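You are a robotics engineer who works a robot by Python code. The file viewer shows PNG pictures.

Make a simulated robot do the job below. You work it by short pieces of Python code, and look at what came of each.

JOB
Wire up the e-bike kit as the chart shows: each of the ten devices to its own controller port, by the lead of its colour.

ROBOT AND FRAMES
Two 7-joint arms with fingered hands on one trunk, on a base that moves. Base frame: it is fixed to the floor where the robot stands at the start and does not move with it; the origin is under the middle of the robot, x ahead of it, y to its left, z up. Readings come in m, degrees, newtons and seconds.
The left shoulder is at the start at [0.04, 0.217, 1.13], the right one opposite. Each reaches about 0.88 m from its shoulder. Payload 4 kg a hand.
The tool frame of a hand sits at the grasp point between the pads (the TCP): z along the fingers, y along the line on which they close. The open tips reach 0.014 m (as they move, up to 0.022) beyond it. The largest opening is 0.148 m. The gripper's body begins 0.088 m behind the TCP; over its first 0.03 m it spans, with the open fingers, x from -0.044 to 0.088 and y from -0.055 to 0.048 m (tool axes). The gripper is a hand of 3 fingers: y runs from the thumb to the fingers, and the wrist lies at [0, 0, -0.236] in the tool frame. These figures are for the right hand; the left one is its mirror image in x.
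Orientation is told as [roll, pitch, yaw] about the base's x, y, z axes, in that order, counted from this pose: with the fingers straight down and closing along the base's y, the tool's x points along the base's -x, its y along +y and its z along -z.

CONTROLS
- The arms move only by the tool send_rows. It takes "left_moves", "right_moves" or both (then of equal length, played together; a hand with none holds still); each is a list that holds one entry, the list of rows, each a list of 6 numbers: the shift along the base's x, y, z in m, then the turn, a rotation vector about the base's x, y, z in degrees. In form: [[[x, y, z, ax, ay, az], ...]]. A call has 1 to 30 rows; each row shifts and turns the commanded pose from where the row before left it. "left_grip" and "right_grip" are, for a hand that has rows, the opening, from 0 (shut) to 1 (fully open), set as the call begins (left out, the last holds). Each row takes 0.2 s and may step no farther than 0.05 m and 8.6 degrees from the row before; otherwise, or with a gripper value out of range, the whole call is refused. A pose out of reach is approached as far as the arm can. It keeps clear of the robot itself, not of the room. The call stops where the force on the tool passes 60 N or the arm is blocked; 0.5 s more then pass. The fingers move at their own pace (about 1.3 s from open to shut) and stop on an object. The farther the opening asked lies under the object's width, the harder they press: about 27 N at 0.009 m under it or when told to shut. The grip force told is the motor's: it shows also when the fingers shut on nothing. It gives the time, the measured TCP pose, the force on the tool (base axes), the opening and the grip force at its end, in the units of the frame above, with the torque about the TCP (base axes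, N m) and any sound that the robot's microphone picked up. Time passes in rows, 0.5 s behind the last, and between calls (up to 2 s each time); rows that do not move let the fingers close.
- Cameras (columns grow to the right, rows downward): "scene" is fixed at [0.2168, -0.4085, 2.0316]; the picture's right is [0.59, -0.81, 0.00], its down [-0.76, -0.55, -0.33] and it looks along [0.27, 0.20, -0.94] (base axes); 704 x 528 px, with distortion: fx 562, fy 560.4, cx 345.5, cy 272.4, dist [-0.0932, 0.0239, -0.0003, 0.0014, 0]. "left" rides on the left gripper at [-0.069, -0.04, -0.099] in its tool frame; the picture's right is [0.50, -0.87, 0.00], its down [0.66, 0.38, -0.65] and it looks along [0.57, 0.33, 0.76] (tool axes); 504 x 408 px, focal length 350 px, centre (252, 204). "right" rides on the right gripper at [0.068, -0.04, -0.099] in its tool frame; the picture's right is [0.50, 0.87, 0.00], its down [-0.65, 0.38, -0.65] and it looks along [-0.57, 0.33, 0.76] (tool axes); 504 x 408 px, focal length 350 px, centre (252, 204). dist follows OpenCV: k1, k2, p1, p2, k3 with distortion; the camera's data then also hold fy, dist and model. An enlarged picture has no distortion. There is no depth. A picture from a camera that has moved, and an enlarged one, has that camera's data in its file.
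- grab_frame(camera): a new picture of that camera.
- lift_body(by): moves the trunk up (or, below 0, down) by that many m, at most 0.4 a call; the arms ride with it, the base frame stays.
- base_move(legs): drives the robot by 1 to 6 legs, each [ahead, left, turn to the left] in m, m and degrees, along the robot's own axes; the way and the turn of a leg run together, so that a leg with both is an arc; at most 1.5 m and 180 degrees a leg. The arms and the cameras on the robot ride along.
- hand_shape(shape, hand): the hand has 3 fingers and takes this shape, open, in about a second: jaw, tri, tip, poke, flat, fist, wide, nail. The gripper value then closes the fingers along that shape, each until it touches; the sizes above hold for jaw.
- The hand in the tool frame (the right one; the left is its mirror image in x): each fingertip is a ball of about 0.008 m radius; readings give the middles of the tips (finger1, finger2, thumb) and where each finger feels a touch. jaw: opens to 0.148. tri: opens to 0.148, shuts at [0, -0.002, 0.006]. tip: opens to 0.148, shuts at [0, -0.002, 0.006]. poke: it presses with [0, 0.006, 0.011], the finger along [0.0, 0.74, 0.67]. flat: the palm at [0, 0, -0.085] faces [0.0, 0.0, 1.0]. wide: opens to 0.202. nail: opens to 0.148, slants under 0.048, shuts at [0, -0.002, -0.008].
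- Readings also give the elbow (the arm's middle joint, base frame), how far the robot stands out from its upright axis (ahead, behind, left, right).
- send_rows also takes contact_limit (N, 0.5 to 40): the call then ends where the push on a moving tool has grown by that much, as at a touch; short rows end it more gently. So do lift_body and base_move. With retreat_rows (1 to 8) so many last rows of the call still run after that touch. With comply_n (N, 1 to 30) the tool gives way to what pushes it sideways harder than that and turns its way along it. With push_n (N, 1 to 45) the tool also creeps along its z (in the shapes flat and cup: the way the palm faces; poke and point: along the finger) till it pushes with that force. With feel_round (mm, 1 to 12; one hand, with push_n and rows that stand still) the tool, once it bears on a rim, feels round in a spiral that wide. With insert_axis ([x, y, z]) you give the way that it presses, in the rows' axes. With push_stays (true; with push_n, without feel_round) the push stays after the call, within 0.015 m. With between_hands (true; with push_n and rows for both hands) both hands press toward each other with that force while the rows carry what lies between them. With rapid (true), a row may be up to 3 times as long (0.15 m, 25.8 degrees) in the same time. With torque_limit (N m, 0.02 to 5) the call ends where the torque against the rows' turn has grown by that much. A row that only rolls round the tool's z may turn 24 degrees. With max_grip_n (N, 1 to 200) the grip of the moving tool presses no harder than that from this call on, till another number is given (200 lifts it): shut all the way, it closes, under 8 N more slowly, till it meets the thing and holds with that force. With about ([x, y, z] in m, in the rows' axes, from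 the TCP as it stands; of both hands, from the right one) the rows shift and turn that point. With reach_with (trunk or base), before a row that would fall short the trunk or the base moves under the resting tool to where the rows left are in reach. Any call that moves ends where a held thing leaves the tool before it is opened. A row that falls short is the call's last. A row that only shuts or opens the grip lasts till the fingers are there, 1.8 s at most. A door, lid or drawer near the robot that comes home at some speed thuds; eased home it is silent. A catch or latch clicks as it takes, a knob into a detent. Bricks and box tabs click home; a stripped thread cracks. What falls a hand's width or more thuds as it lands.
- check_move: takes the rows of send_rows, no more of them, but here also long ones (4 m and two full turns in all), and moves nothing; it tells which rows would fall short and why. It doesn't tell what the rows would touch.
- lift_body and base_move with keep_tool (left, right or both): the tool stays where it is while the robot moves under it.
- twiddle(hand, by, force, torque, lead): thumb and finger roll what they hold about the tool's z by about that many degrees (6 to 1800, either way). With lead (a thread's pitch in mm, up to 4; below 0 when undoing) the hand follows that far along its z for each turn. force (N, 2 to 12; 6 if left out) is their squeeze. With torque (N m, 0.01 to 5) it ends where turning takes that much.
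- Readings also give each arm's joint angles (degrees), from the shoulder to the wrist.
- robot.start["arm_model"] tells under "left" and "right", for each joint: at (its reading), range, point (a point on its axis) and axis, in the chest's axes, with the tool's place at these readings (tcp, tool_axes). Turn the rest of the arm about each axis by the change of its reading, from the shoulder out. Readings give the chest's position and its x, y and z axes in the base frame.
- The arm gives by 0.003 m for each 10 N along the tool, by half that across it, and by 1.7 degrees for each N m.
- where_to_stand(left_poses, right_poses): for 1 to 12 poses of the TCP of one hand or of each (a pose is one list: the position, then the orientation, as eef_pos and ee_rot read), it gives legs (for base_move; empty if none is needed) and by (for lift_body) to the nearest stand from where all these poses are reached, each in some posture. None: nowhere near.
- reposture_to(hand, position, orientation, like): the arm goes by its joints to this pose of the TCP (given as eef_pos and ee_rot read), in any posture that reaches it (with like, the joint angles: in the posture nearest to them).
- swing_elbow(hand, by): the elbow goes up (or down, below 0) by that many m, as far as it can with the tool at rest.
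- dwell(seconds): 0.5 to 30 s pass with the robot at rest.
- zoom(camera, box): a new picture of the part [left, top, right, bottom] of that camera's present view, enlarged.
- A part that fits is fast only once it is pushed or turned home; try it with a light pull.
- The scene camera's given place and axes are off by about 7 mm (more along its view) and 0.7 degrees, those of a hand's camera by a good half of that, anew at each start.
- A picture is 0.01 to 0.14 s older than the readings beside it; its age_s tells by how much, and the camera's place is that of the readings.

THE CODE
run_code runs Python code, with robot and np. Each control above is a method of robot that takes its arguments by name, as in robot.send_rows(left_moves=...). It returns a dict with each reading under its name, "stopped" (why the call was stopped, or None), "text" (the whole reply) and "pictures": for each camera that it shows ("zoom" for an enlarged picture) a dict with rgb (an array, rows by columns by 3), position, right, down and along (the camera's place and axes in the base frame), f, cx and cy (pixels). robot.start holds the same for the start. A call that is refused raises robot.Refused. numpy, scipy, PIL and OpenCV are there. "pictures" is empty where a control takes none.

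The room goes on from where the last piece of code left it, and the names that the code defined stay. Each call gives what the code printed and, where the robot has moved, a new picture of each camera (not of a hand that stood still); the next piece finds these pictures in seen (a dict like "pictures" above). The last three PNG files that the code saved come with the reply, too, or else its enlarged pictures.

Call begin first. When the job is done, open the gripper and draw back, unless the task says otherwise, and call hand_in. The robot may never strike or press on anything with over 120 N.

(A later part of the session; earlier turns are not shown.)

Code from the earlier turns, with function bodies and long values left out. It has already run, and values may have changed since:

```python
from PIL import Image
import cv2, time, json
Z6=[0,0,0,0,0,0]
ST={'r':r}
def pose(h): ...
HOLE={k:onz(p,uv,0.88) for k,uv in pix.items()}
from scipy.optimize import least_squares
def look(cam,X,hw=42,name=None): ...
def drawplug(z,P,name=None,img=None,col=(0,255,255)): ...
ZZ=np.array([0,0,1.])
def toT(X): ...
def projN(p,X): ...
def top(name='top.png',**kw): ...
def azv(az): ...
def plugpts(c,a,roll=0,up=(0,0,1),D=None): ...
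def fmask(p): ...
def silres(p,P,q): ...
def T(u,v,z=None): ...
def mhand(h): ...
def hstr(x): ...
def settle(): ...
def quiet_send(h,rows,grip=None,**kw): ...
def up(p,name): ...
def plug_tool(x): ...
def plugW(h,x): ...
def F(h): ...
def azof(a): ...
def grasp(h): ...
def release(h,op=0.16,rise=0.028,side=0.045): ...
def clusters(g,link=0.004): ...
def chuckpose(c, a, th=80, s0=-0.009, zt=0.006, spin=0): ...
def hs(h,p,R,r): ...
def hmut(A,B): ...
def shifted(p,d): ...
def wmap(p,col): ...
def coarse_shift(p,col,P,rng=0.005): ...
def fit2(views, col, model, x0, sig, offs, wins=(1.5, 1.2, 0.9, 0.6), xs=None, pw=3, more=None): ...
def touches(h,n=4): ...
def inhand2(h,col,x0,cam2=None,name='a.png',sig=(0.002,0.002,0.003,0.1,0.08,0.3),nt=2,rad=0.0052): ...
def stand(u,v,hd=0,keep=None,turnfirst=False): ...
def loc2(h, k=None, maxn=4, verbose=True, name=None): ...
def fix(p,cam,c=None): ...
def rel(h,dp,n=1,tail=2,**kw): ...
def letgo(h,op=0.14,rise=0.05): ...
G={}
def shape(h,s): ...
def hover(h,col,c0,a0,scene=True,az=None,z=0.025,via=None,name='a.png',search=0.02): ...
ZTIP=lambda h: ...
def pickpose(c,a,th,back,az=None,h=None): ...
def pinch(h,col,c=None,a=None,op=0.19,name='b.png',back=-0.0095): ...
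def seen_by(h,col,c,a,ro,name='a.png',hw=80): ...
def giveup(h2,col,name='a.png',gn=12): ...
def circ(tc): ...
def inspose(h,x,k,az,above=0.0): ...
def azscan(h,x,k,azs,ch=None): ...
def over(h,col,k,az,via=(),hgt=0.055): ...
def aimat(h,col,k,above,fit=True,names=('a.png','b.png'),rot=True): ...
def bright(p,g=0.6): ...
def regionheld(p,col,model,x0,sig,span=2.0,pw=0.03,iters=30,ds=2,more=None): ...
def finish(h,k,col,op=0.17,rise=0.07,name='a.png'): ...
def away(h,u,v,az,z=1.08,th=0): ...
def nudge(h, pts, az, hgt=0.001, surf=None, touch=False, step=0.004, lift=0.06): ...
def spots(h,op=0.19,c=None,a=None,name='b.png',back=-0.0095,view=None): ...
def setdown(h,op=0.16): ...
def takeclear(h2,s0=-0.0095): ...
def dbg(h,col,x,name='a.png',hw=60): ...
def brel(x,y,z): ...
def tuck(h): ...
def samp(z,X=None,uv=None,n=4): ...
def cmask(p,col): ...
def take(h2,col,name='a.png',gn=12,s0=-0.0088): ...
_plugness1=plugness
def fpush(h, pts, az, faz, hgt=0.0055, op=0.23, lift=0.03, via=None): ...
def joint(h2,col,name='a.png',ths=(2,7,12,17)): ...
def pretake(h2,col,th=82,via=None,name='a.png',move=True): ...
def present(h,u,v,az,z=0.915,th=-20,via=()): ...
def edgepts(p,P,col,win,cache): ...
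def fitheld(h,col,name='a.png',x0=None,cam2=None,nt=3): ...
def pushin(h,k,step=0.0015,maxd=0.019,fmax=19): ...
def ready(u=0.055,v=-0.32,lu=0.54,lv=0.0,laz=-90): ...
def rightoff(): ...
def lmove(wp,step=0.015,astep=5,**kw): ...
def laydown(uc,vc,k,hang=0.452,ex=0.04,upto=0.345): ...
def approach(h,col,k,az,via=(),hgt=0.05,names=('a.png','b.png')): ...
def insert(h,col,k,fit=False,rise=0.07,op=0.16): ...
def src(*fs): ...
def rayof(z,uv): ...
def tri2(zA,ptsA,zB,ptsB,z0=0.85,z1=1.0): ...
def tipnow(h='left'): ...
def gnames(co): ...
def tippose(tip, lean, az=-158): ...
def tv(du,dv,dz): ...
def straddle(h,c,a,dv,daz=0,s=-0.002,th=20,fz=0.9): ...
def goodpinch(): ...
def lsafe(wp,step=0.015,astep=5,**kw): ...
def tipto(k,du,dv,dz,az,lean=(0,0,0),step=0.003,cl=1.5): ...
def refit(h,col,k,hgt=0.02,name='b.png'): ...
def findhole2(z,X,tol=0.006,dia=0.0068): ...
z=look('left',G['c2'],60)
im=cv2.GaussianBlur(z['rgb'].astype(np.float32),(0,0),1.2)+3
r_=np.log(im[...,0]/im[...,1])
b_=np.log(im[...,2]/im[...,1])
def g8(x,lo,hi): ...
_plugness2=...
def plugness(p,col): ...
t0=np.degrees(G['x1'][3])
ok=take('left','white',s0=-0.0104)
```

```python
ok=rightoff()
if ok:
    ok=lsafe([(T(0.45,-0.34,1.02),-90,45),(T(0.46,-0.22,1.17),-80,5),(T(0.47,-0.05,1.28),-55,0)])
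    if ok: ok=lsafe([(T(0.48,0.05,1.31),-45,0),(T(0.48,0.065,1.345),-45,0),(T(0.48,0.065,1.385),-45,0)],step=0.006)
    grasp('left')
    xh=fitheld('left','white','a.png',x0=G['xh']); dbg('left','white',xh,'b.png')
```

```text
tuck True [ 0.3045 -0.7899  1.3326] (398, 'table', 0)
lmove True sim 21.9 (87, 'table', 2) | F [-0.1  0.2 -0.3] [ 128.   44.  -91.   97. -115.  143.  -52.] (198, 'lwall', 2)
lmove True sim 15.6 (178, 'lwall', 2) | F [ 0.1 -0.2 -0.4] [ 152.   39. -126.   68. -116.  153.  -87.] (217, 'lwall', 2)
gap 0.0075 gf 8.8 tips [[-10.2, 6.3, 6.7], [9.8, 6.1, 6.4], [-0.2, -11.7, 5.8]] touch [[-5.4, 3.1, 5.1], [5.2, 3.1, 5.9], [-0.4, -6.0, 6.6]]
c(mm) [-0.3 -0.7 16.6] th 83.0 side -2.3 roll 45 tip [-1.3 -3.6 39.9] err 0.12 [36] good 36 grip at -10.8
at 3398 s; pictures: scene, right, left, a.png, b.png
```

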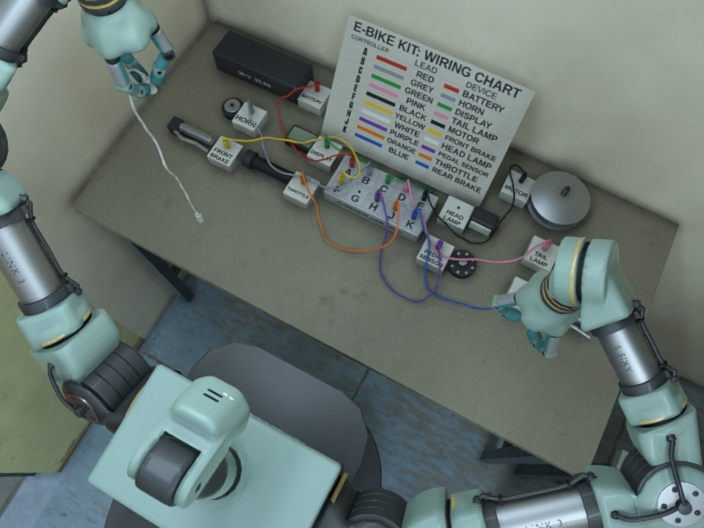

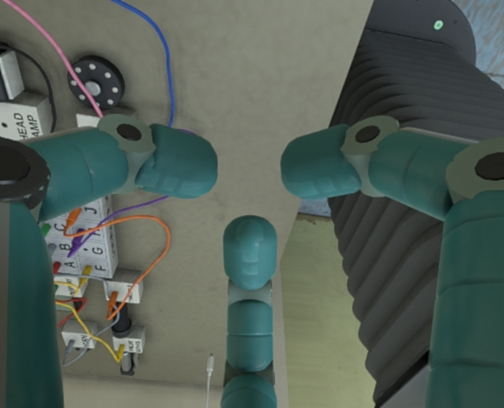

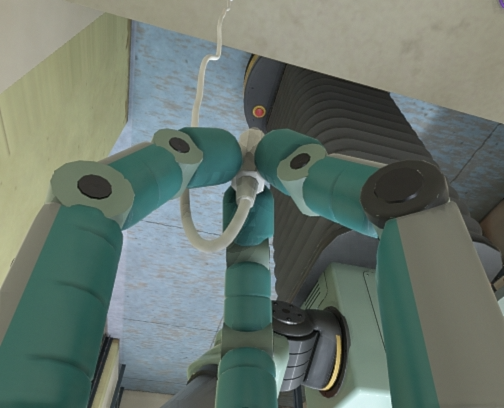

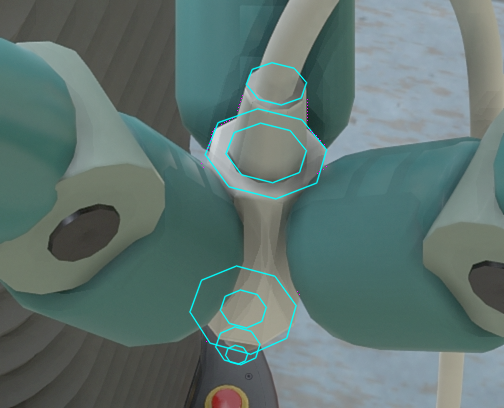

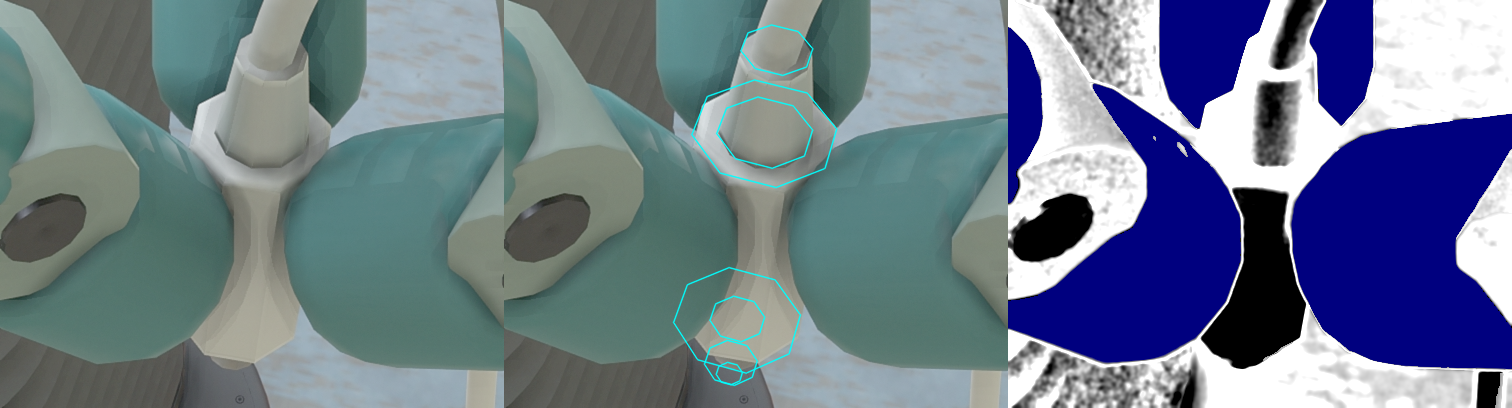

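```python
from scipy.ndimage import map_coordinates
def fitgrad(h,x0,name='a.png',z=None):
    tc=touches(h,3); m=mhand(h); x0=np.array(x0,float)
    z=z or look(h,m(x0)[0]-m(x0)[1]*0.004,72); im=np.log(cv2.GaussianBlur(z['rgb'].astype(np.float32),(0,0),1.0)+6)
    fm=cv2.dilate(fmask(z),np.ones((5,5),np.uint8)); sig=np.array([0.0012,0.0012,0.0015,0.06,0.06,0.4])
    def samples(x):
        P=plugpts(*m(x)); out=[]; yb=projN(z,P['back'].mean(0))[0][1]; yf=projN(z,P['front'].mean(0))[0][1]
        for keys in (('front','back'),('boot0','boot1')):
            uv=projN(z,np.vstack([P[k] for k in keys]))[0].astype(np.float32); hull=cv2.convexHull(uv)[:,0]; ce=hull.mean(0)
            for a_,b_ in zip(hull,np.roll(hull,-1,0)):
                L=np.linalg.norm(b_-a_); n=np.array([b_[1]-a_[1],a_[0]-b_[0]])/max(L,1e-6); n*=np.sign(n@(a_-ce))
                for s in np.arange(2,L-1,3.0):
                    q=a_+(b_-a_)*s/L
                    if keys[0]=='boot0' and (abs(n[1])>0.6 or silres(z,P,q[None])[0]<0.2): continue
                    if keys[0]=='front' and silres(z,P,q[None])[0]<0.2: continue
                    qi=q-n*5
                    if not(3<qi[0]<500 and 3<qi[1]<404) or fm[int(qi[1]),int(qi[0])]: continue
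                    if q[1]<yf+10 or q[1]>yb-2: out.append((q,n))
        return out
    def edges(x,win):
        Q=[]; t=np.arange(-win-2,win+2.1,0.5)
        for q,n in samples(x):
            tg=np.array([-n[1],n[0]]); pr=0
            for o in (-1.5,0,1.5):
                pts=q+tg*o+t[:,None]*n-0.5; pr=pr+np.stack([map_coordinates(im[...,c],[pts[:,1],pts[:,0]],order=1,mode='nearest') for c in range(3)],1)/3
            d=pr[4:]-pr[:-4]; lum=d.mean(1); g=np.sqrt(lum**2+4*((d-lum[:,None])**2).sum(1)); tt=t[2:-2]
            i=int((g*(1-0.25*(tt/win)**2)).argmax())
            if g[i]>0.025 and 0<i<len(g)-1: Q.append(np.r_[q+n*tt[i],min(1,g[i]/0.06)])
        return np.array(Q)
    def more(x):
        if tc is None: return []
        c_,a_=plug_tool(x); d=tc-c_; r_=np.linalg.norm(d-np.outer(d@a_,a_),axis=1); return (r_-r_.mean())/0.0006*2
    best=None
    for dro in (0,15,30):
        for dth in (0,0.04):
            x=x0.copy(); x[5]+=np.radians(dro); x[3]+=dth; x[1]+=dth*0.01; xr=x0.copy(); xr[5]=x[5]
            for win in (14,10,6,4):
                Q=edges(x,win)
                def raw(xx): return silres(z,plugpts(*m(xx)),Q[:,:2])-0.5
                def res(d):
                    xx=xr+d*sig; e=raw(xx)/1.3; return np.r_[Q[:,2]*np.sign(e)*np.sqrt(2*np.log1p(e*e/2)),d*2,more(xx)]
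                x=xr+least_squares(res,(x-xr)/sig,max_nfev=20).x*sig
            e=raw(x); low=Q[:,1]<204; sc=((np.abs(e)<1.2)*Q[:,2]*np.where(low,1.5,1)).sum()
            if best is None or sc>best[0]: best=(sc,x,Q,int(((np.abs(e)<1.2)&low).sum()),int(((np.abs(e)<1.2)&~low).sum()))
    sc,x,Q,n1,n2=best; c_,a_=plug_tool(x); ST['good']=n1+n2
    print(hstr(x),'tip',np.round((c_+a_*0.0235)*1000,1),'front pts',n1,'back pts',n2,'of',len(Q),'grip at %.1f'%(((tc-c_)@a_).mean()*1000) if tc is not None else '')
    if name:
        b=bright(z,0.8); i2=drawplug(b,plugpts(*m(x)))
        for q in Q: i2[int(q[1]),int(q[0])]=(255,0,255)
        Image.fromarray(np.ascontiguousarray(np.hstack([b['rgb'][::-1,::-1],i2[::-1,::-1]]))).save(name)
    return x
xh=fitgrad('left',G['xh'],'a.png')
```

```text
c(mm) [-0.2 -0.2 16.1] th 84.3 side 0.3 roll 37 tip [-0.1 -2.6 39.5] front pts 41 back pts 43 of 99 grip at -10.2
at 3400 s; pictures: scene, a.png
```

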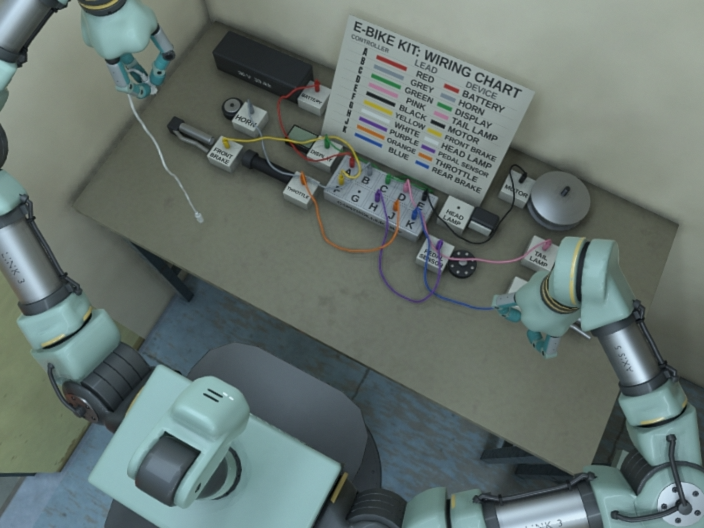

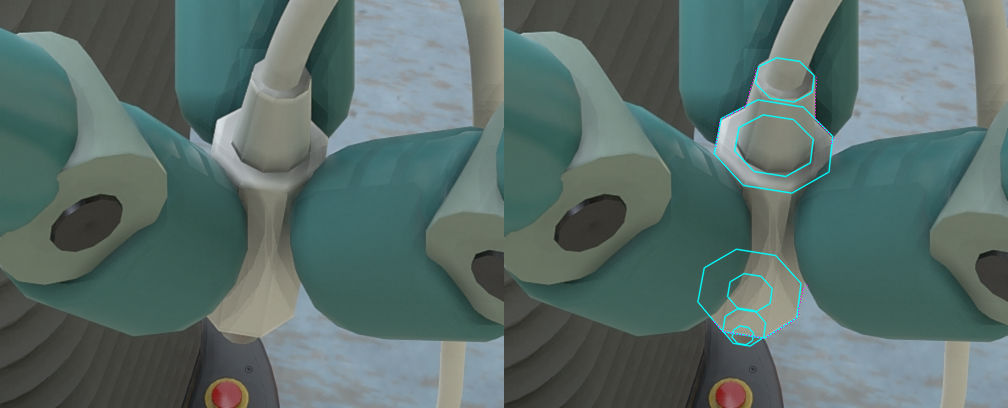

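```python
G['xh']=xh
ok=lsafe([(T(0.47,-0.28,1.385),20,0)],step=0.01,astep=4)
if ok:
    stand(0.07,-0.36,-25,keep='left'); print(toT(pose('right')[0]))
    ok=lsafe([(T(0.46,-0.47,1.385),55,0)],step=0.008,astep=4)
if ok:
    stand(0.07,-0.38,-34,keep='left')
    azscan('left',G['xh'],'G',range(45,71,5))
    ok=laydown(0.44,-0.54,'G'); print(ok)
top('top.png')
```

```text
lmove True sim 15.0 (224, 'lwall', 2) | F [-0.1 -0.1 -0.7] [ 137.    7.  -93.   65. -104.  144.   27.] (416, 'lwall', 2)
base [  0.068  -0.355 -25.   ]
[ 0.3356 -0.805   1.1789]
lmove True sim 15.1 (400, 'lwall', 2) | F [-0.1  0.2 -0.2] [ 138.   16.  -90.   76. -105.  145.   90.] (409, 'table', 0)
base [  0.071  -0.379 -34.   ]
45 [(0.1, 'plug_H', 'f1_1')] [(np.float64(0.6), [101.0, 79.0, -119.0, 92.0, -108.0, 86.0, 65.0], (159, 'plug_B'))]
50 [(2.8, 'plug_H', 'f1_1')] [(np.float64(0.5), [104.0, 79.0, -123.0, 93.0, -106.0, 84.0, 71.0], (159, 'plug_F'))]
55 [(5.6, 'plug_H', 'f1_1')] [(np.float64(0.5), [104.0, 79.0, -122.0, 93.0, -107.0, 84.0, 76.0], (159, 'plug_F'))]
60 [(6.0, 'plug_F', 'th_1')] [(np.float64(0.6), [103.0, 80.0, -121.0, 93.0, -107.0, 84.0, 81.0], (158, 'plug_F'))]
65 [(2.7, 'plug_F', 'th_1')] [(np.float64(0.6), [101.0, 80.0, -119.0, 94.0, -108.0, 84.0, 87.0], (158, 'plug_F'))]
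70 [(-0.4, 'plug_F', 'th_1')] [(np.float64(0.6), [105.0, 80.0, -123.0, 94.0, -107.0, 82.0, 92.0], (158, 'plug_F'))]
distance 0.441 heading 55
lmove True sim 20.8 (397, 'table', 0) | F [-0.4  0.1  0. ] [ 135.   18.  -88.   83. -101.  139.  109.] (401, 'table', 0)
lmove True sim 22.6 (295, 'bwall', 5) | F [ 0.   0.1 -0.5] [ 118.   75. -103.  111. -116.  120.   85.] (300, 'bwall', 5)
True
at 3443 s; pictures: scene, right, left, top.png
```

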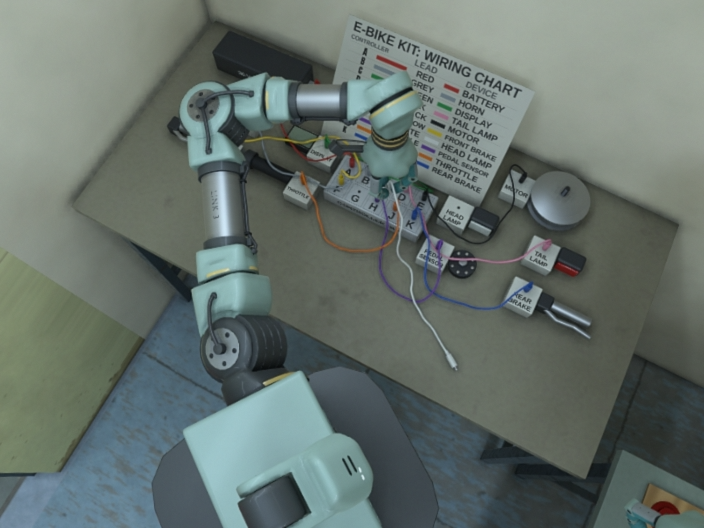

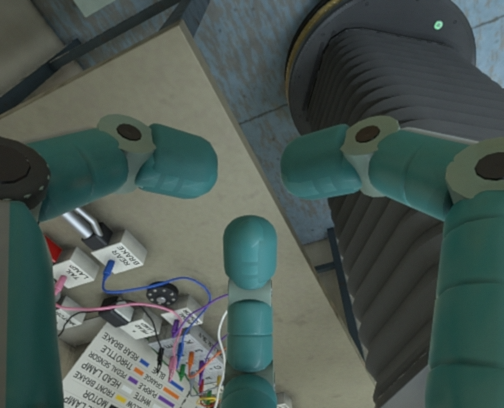

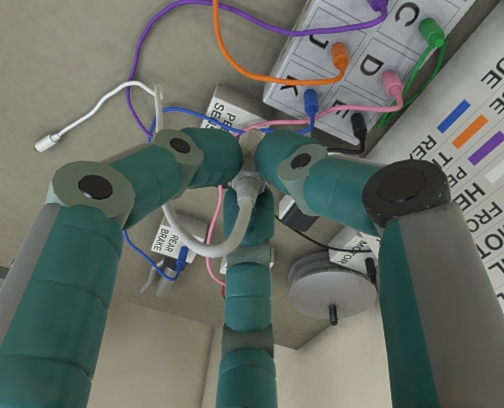

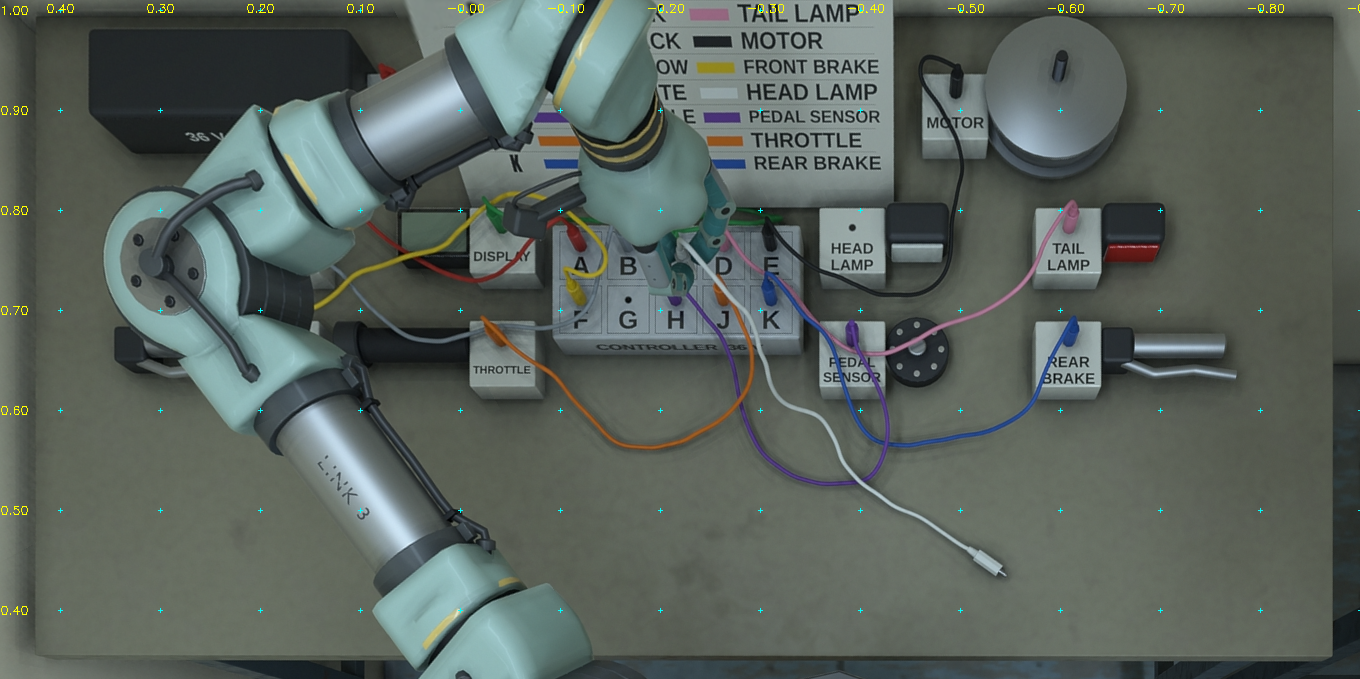

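```python
ok=over('left','white','G',57,hgt=0.05)
look('scene',HOLE['G'],58,'c.png')
if ok: ok=aimat('left','white','G',0.02,fit=False,names=(None,None))
print(ok,F('left').round(1))
xh=fitgrad('left',G['xh'],'b.png'); look('scene',HOLE['G'],58,'a.png')
```

```text
(np.float64(24.2), array([ 113.3769,   80.4908, -121.5595,   94.9589, -110.5283,   96.2004,   74.3586]), (199, 'chart', 5))
arm (205, 'chart', 5) [ 102.   83. -107.   96. -114.  100.   73.]
loc [0. 0. 0.] []
tip-hole [-0.4  0.7 52.3] lean [ 0.2 -0.4]
SOCKET NOT SEEN
False [-0.3 -0.2 -0.2]
c(mm) [-0.3 -0.1 16.1] th 85.7 side -0.6 roll 81 tip [-0.6 -1.9 39.5] front pts 37 back pts 45 of 101 grip at -10.3
at 3450 s; pictures: scene, left, c.png, b.png, a.png
```

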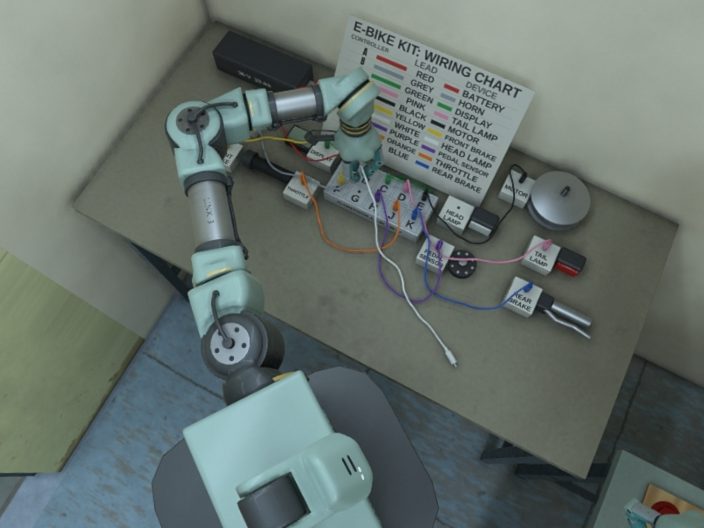

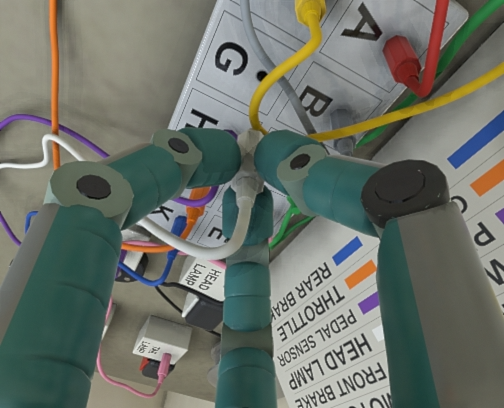

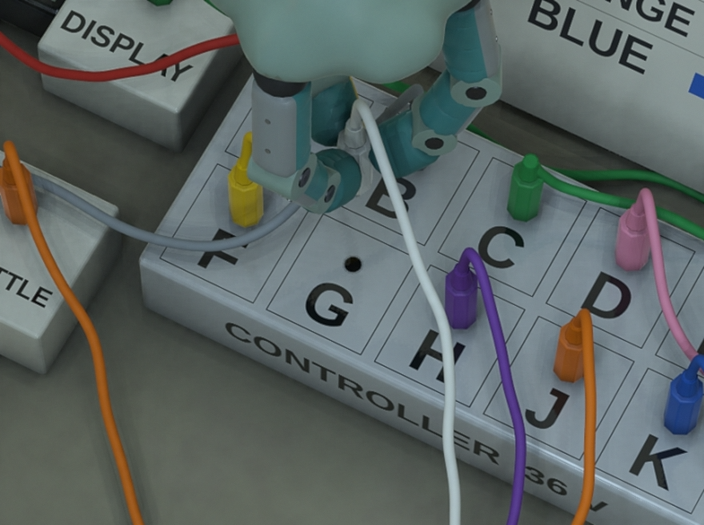

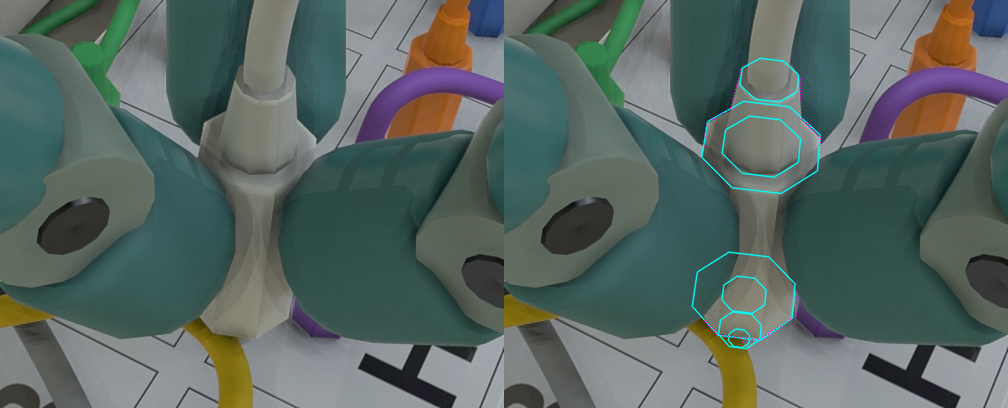

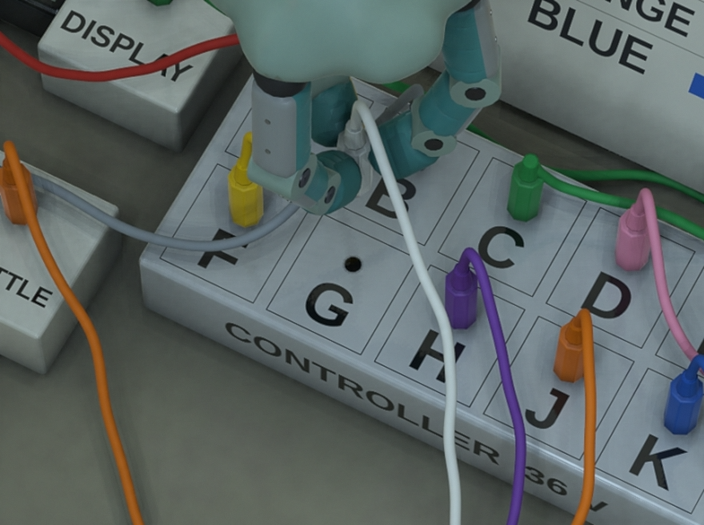

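```python
G['xh']=xh
ok=tipto('G',0,0,25,57); settle(); print(ok,F('left').round(1))
print(loc2('left','G'))
up(look('left',HOLE['G']+ZZ*0.005,120),'b.png'); look('scene',HOLE['G'],50,'a.png')
```

```text
True [-0.3 -0.4 -0.1]
loc [0. 0. 0.] []
(array([0., 0., 0.]), [])
at 3453 s; pictures: scene, left, b.png, a.png
```

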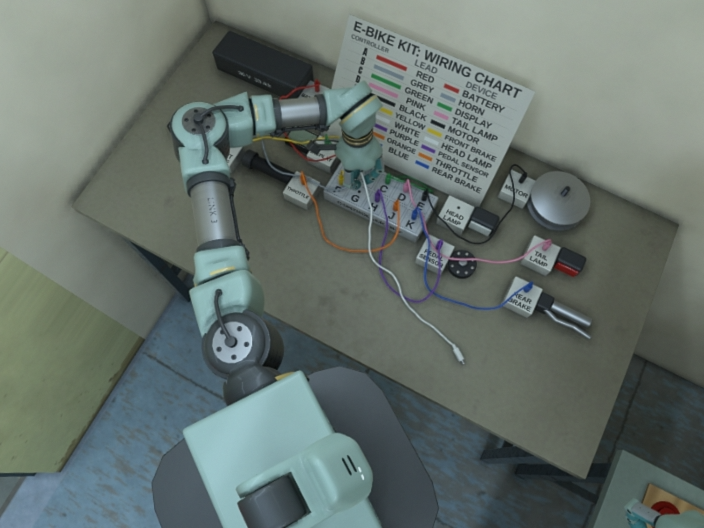

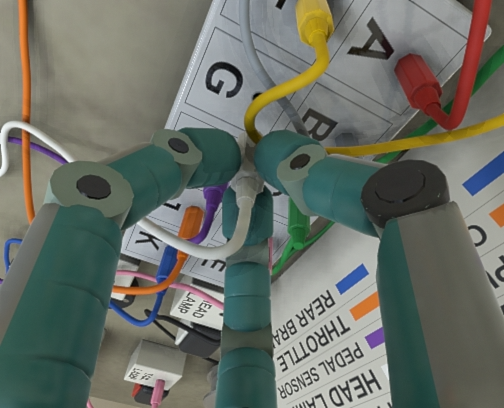

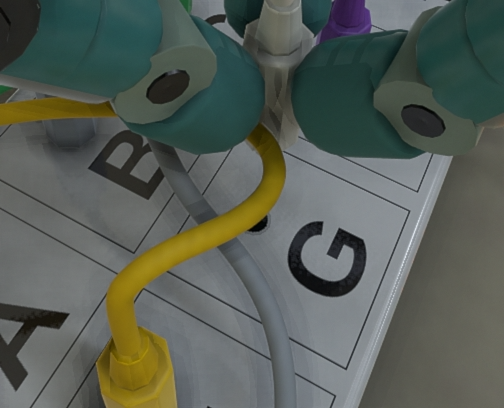

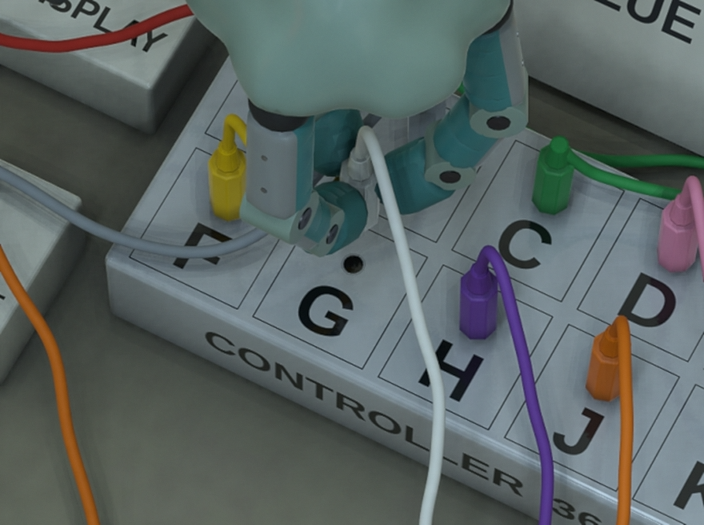

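```python
for off in [(-12,0,25),(-20,0,22),(-18,-6,15)]:
    ok=tipto('G',*off,57); settle()
    dl,used=loc2('left','G'); print(off,ok,F('left').round(1))
    if 'G' in used: break
up(look('left',HOLE['G']+ZZ*0.005,120),'b.png'); look('scene',HOLE['G'],50,'a.png')
```

```text
loc [ 0.9 -0.   0. ] [('G', [0.9, -0.1], 6.4, 57)]
(-12, 0, 25) True [0.3 0.2 0.1]
at 3455 s; pictures: scene, left, b.png, a.png
```

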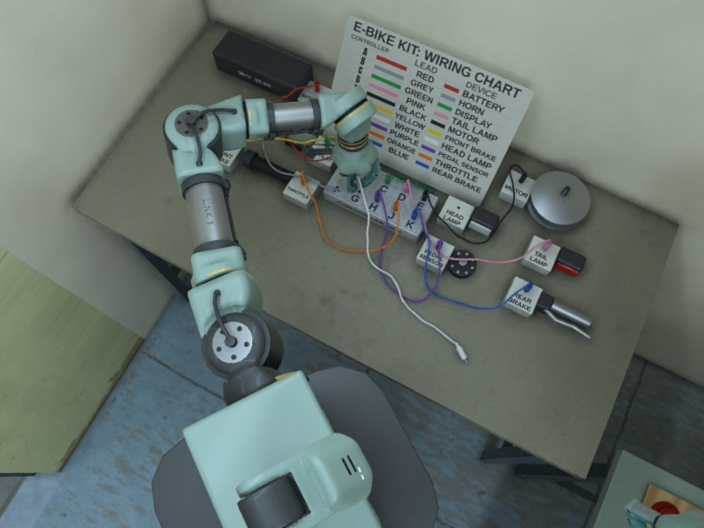

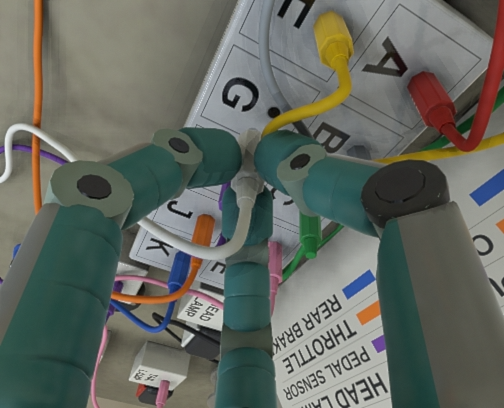

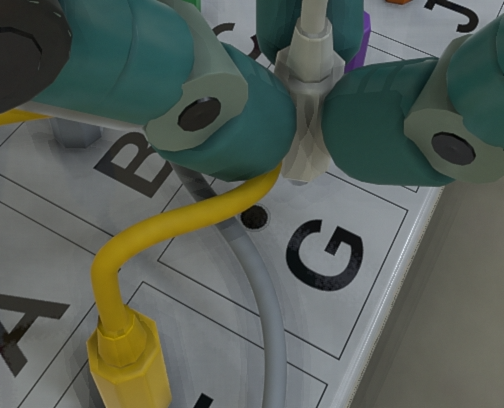

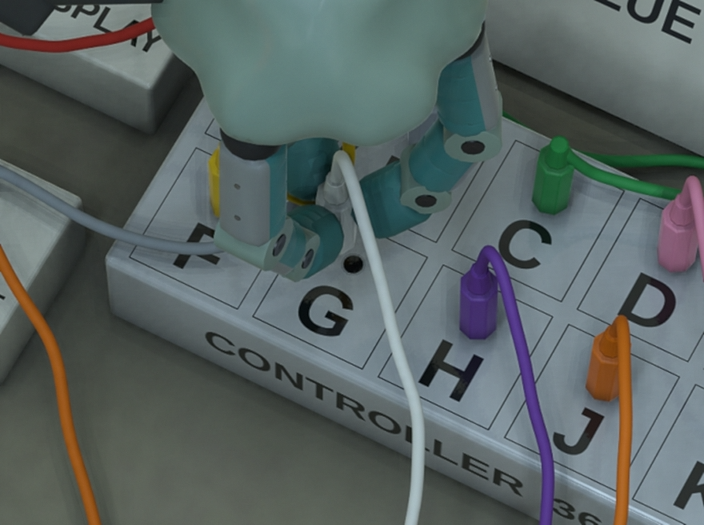

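```python
xh=fitgrad('left',G['xh'],'b.png')
if ST['good']>55: G['xh']=xh
def aimrel(k,above,dl):
    p,R=pose('left'); t,a=plugW('left',G['xh']); rvv=np.degrees(np.cross(a,-ZZ)); d=HOLE[k]+ZZ*above-(t+dl)
    print('move',(toT(d)*1000).round(1),'turn',rvv.round(1))
    lat=np.r_[d[:2],0]; n1=max(2,int(np.ceil(np.linalg.norm(lat)/0.003))); n2=max(2,int(np.ceil(abs(d[2])/0.003)))
    rows=[[float(x_) for x_ in np.r_[lat/n1,rvv/n1]]]*n1+[[0,0,float(d[2]/n2),0,0,0]]*n2+[Z6]*2
    r=quiet_send('left',rows,about=[float(x_) for x_ in t-p],contact_limit=2.0); settle(); return not r['stopped']
dl,used=loc2('left','G')
if 'G' in used:
    ok=aimrel('G',0.004,dl); print(ok,F('left').round(1),(toT(tipnow()[0]-HOLE['G'])*1000).round(1))
    print(loc2('left','G'))
    up(look('left',HOLE['G']+ZZ*0.005,80),'c.png'); look('scene',HOLE['G'],40,'a.png')
```

```text
c(mm) [-0.1  0.2 16.3] th 86.3 side -1.4 roll 89 tip [-0.6 -1.3 39.7] front pts 29 back pts 38 of 92 grip at -10.2
loc [ 0.9 -0.1  0. ] [('G', [0.9, -0.1], 6.5, 57)]
move [ 10.2  -0.  -20. ] turn [ 0.3 -0.8  0. ]
True [-0.5 -0.   0.4] [-0.2  1.6  3.5]
loc [ 0.8 -1.3  0.1] [('G', [0.8, -1.3], 6.5, 47)]
(array([ 0.0009, -0.0011,  0.0001]), ['G'])
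at 3460 s; pictures: scene, left, b.png, c.png, a.png
```

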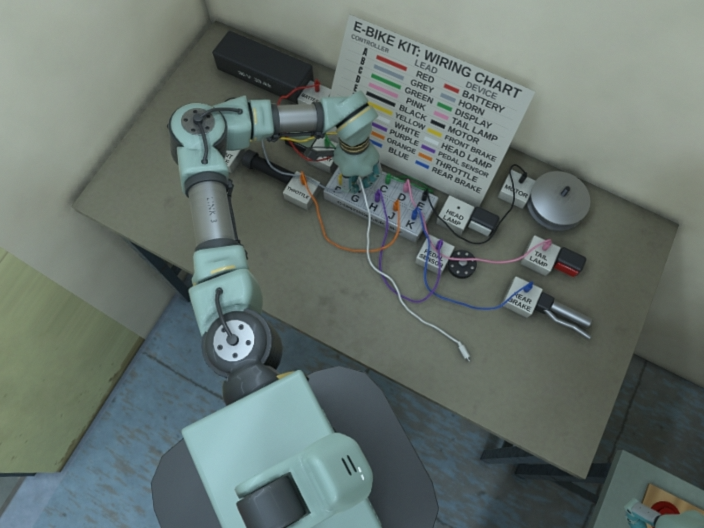

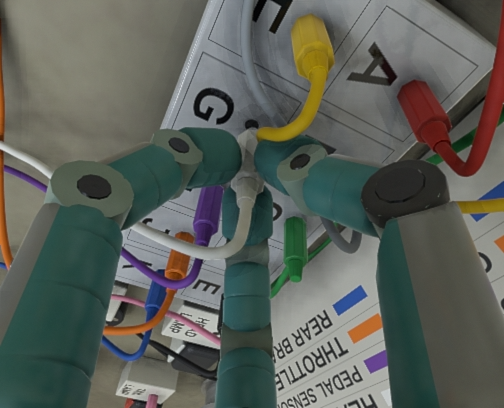

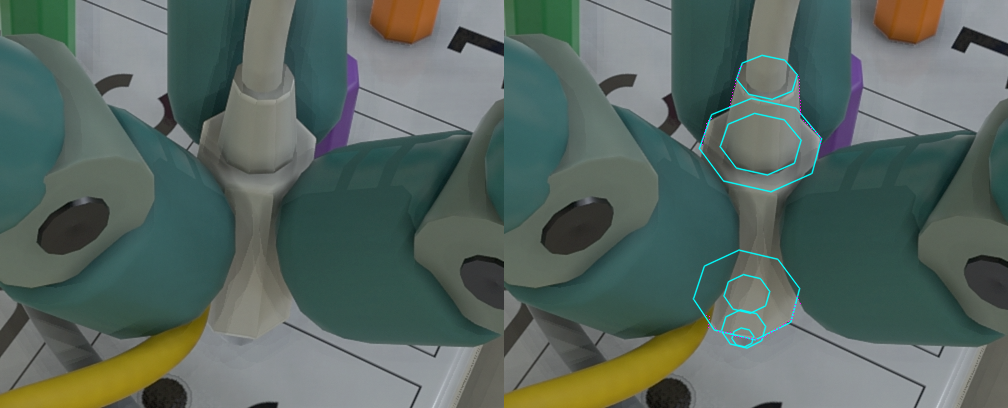

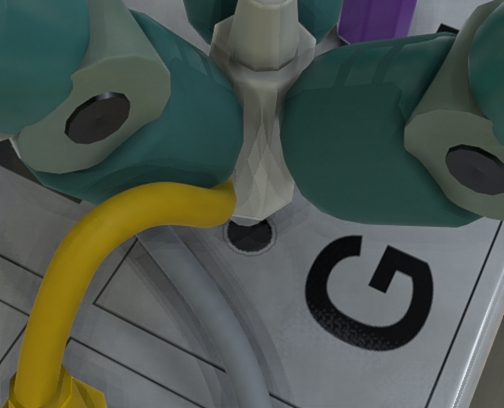

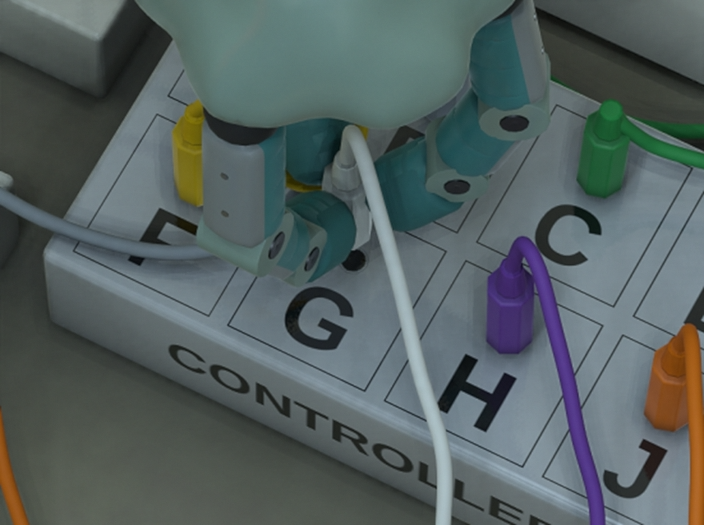

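```python
G['above']=0.0038; sn=pushin('left','G',fmax=15)
up(look('left',HOLE['G']+ZZ*0.01,100),'c.png')
if sn: print(finish('left','G','white',op=0.12,rise=0.08))
else: grasp('left'); look('scene',HOLE['G'],45,'a.png')
```

```text
2.5:0.8(0.0,0.0) 0.9:0.5(-0.0,0.4) -0.6:0.2(-0.3,-0.1) -2.0:0.8(-0.1,0.1) -3.3:1.5(0.3,0.1) -4.5:2.2(0.2,0.2) -5.7:3.5(-0.0,0.1) -6.7:4.9(-0.0,0.1) -8.0:5.8(0.1,0.2) -9.2:6.5(-0.1,0.4) -10.1:8.5(0.1,1.3) -11.4:9.5(-0.1,1.3) -12.0:12.3(-0.1,1.5) -13.2:13.3(-0.1,1.1) -15.7:9.9(1.5,0.3) SNAP
pull -3.2 N after 5 mm []
let go None [] [1.1 0.5 0.5]
True
at 3482 s; pictures: scene, left, c.png, a.png
```

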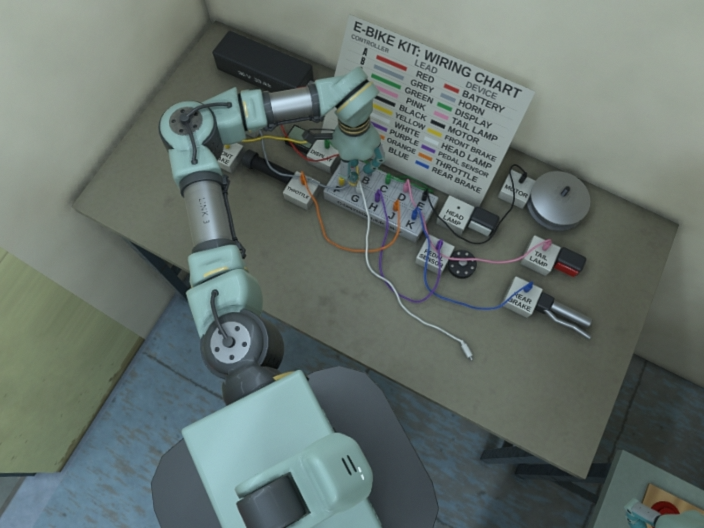

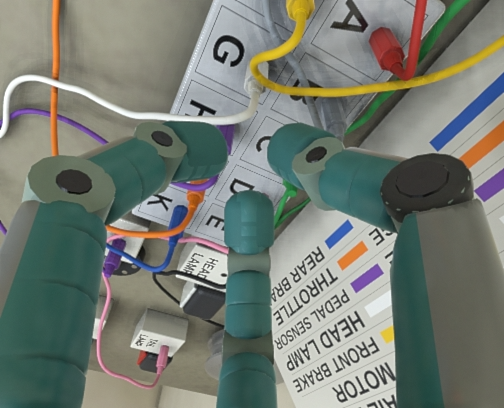

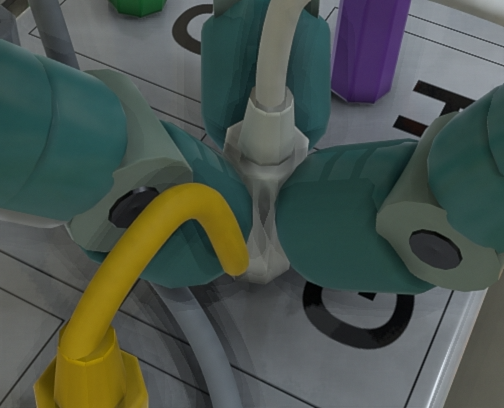

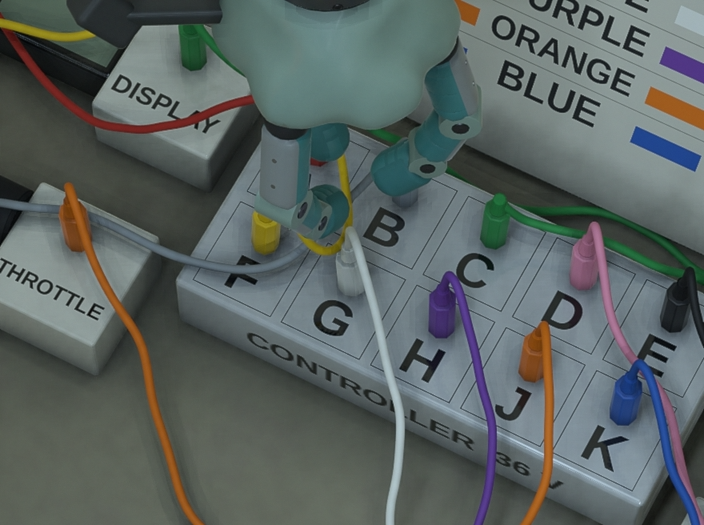

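```python
rel('left',[0,0,0.04],5,contact_limit=1.5)
ok=away('left',0.54,-0.17,30,z=1.12); print(ok)
if ok:
    ok=away('left',0.52,-0.10,-80,z=1.13)
    stand(0.055,-0.42,-6,keep='left')
top('top.png')
ok=hover('right','white',T(0.478,-0.55),azv(-130),az=-122,via=[(T(0.47,-0.64,1.05),-70,0)],name='a.png',search=0.025); print(toT(G['c']),azof(G['a']))
spots('right',0.165,back=-0.0095)
```

```text
True
base [ 0.056 -0.428 -6.4  ]
white score 30/30 T [ 0.4804 -0.547 ] ang -126.3 pitch -0.0 roll 9 err 0.09 [57] moved [1.9 3.3]
white score 28/30 T [ 0.4818 -0.5482] ang -126.5 pitch 0.0 roll 8 err 0.09 [110] moved [ 1.6 -1. ]
q [  61.   27.  -76.  111. -157.  122.  156.]
[ 0.4818 -0.5482  0.8572] -126.50700158131691
at 3505 s; pictures: scene, right, left, top.png, a.png, b.png
```

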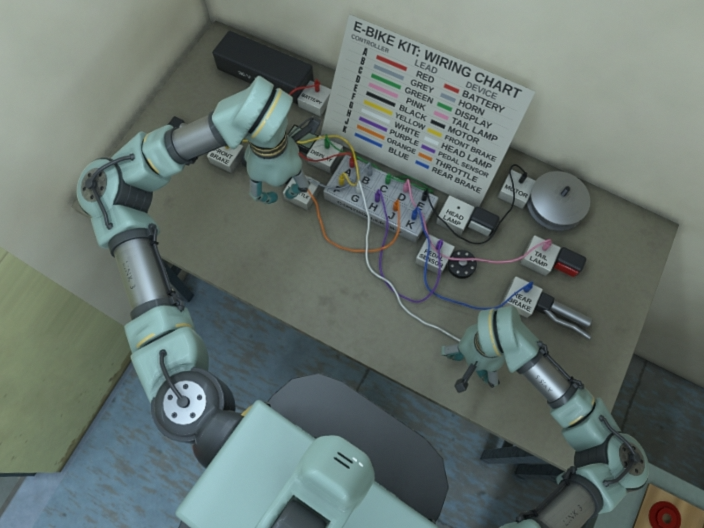

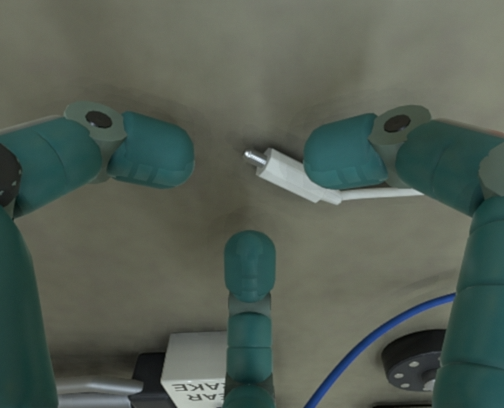

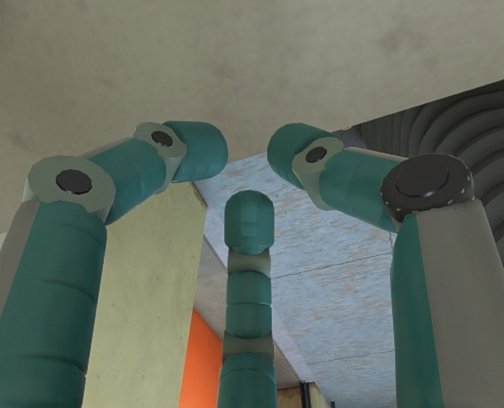

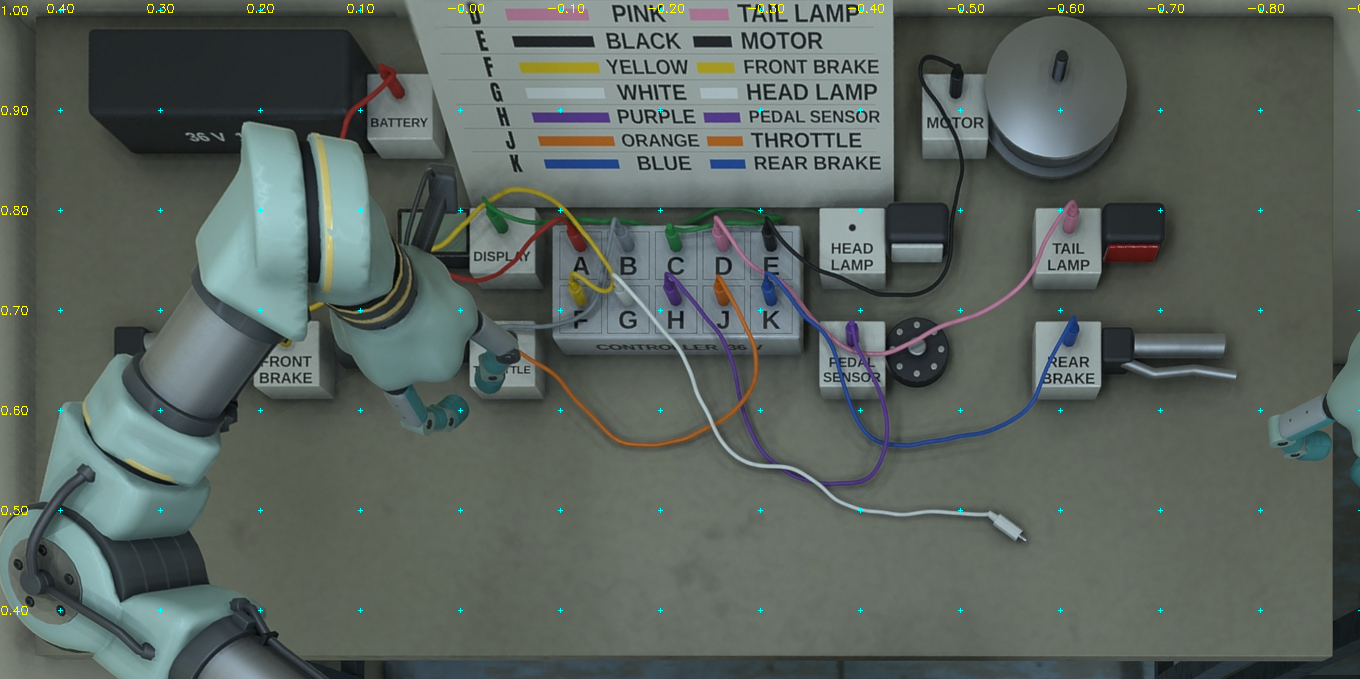

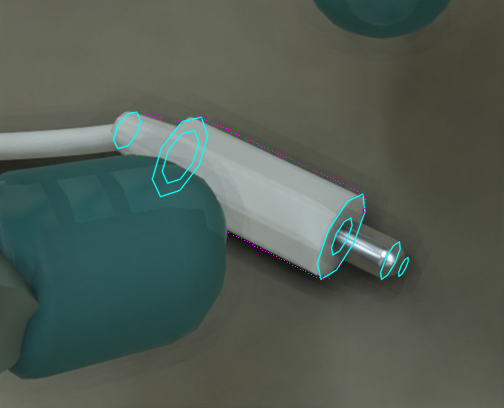

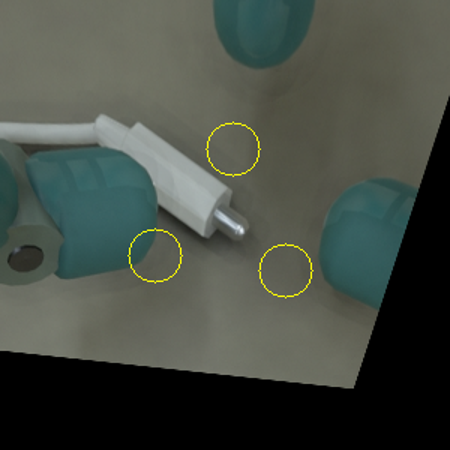

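```python
ok=pinch('right','white',op=0.165,back=-0.0098); print(ok,G['x1'])
if ok and goodpinch():
    ok=present('right',0.455,-0.58,-108)
    if ok: ok=pretake('left','white',via=[(T(0.52,-0.31,1.10),-105,35)])
    print(ok)
```

```text
down True tips z [7.2 6.6 5.9] [None, None, [-0.001, -0.02, 0.0002]]
shut [] tips z [7.9 7.1 6.5]
gap 0.0128 gf 4.9 tips [[11.9, 6.9, -9.5], [-11.8, 6.5, -8.9], [0.2, -12.9, -8.2]] touch [[6.9, 7.3, -6.5], [-7.6, 7.5, -7.4], [0.2, -8.1, -7.0]]
[]
c(mm) [ 0.1 14.3 -8.5] th 3.6 side -1.1 roll 12 err 0.07 [79] good 109
gap 0.0127 gf 4.9 tips [[12.3, 7.3, -7.6], [-11.8, 6.5, -8.9], [0.2, -12.9, -8.2]] touch [[5.9, 7.4, -7.4], [-5.6, 7.4, -8.0], [0.3, -6.6, -6.7]]
True [ 0.0001  0.0143 -0.0085  0.063  -0.0189  0.205 ]
(np.float64(10.2), array([  62.0685,   44.3996,  -75.0221,  121.6186, -134.3964,   90.2434,  148.4262]), (166, 'table', 2))
present True [-0.1 -0.  -0.2] [  52.   41.  -61.  123. -144.  104.  141.] (158, 'table', 2)
gap 0.0127 gf 4.6 tips [[12.3, 7.3, -7.6], [-11.8, 6.5, -8.9], [0.2, -12.9, -8.2]] touch [[5.9, 6.8, -7.8], [-6.1, 6.6, -8.5], [-0.2, -6.8, -7.0]]
(np.float64(22.6), array([  90.8434,   25.4979, -122.1992,  101.7146,  -19.0209,   22.6382, -100.7857]), (138, 'plug_pedal', 5))
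joint c(mm) [ 0.2 14.2 -9. ] th 4.6 side -1.0 roll 21 err 0.1 [77, 24] good 120 off [1.7 1.1 0.1]
clearances [5.9, 1.3, 1.0, 0.9] (np.float64(-0.1), 'f1_0.5', 'f1_0') (np.float64(-0.9), 'f1_0', 'f1_0')
arm (44, 'table', 2) [  38.   18.  -40.  103. -123.   93.  -72.]
True
at 3527 s; pictures: scene, right, left, b.png, a.png
```

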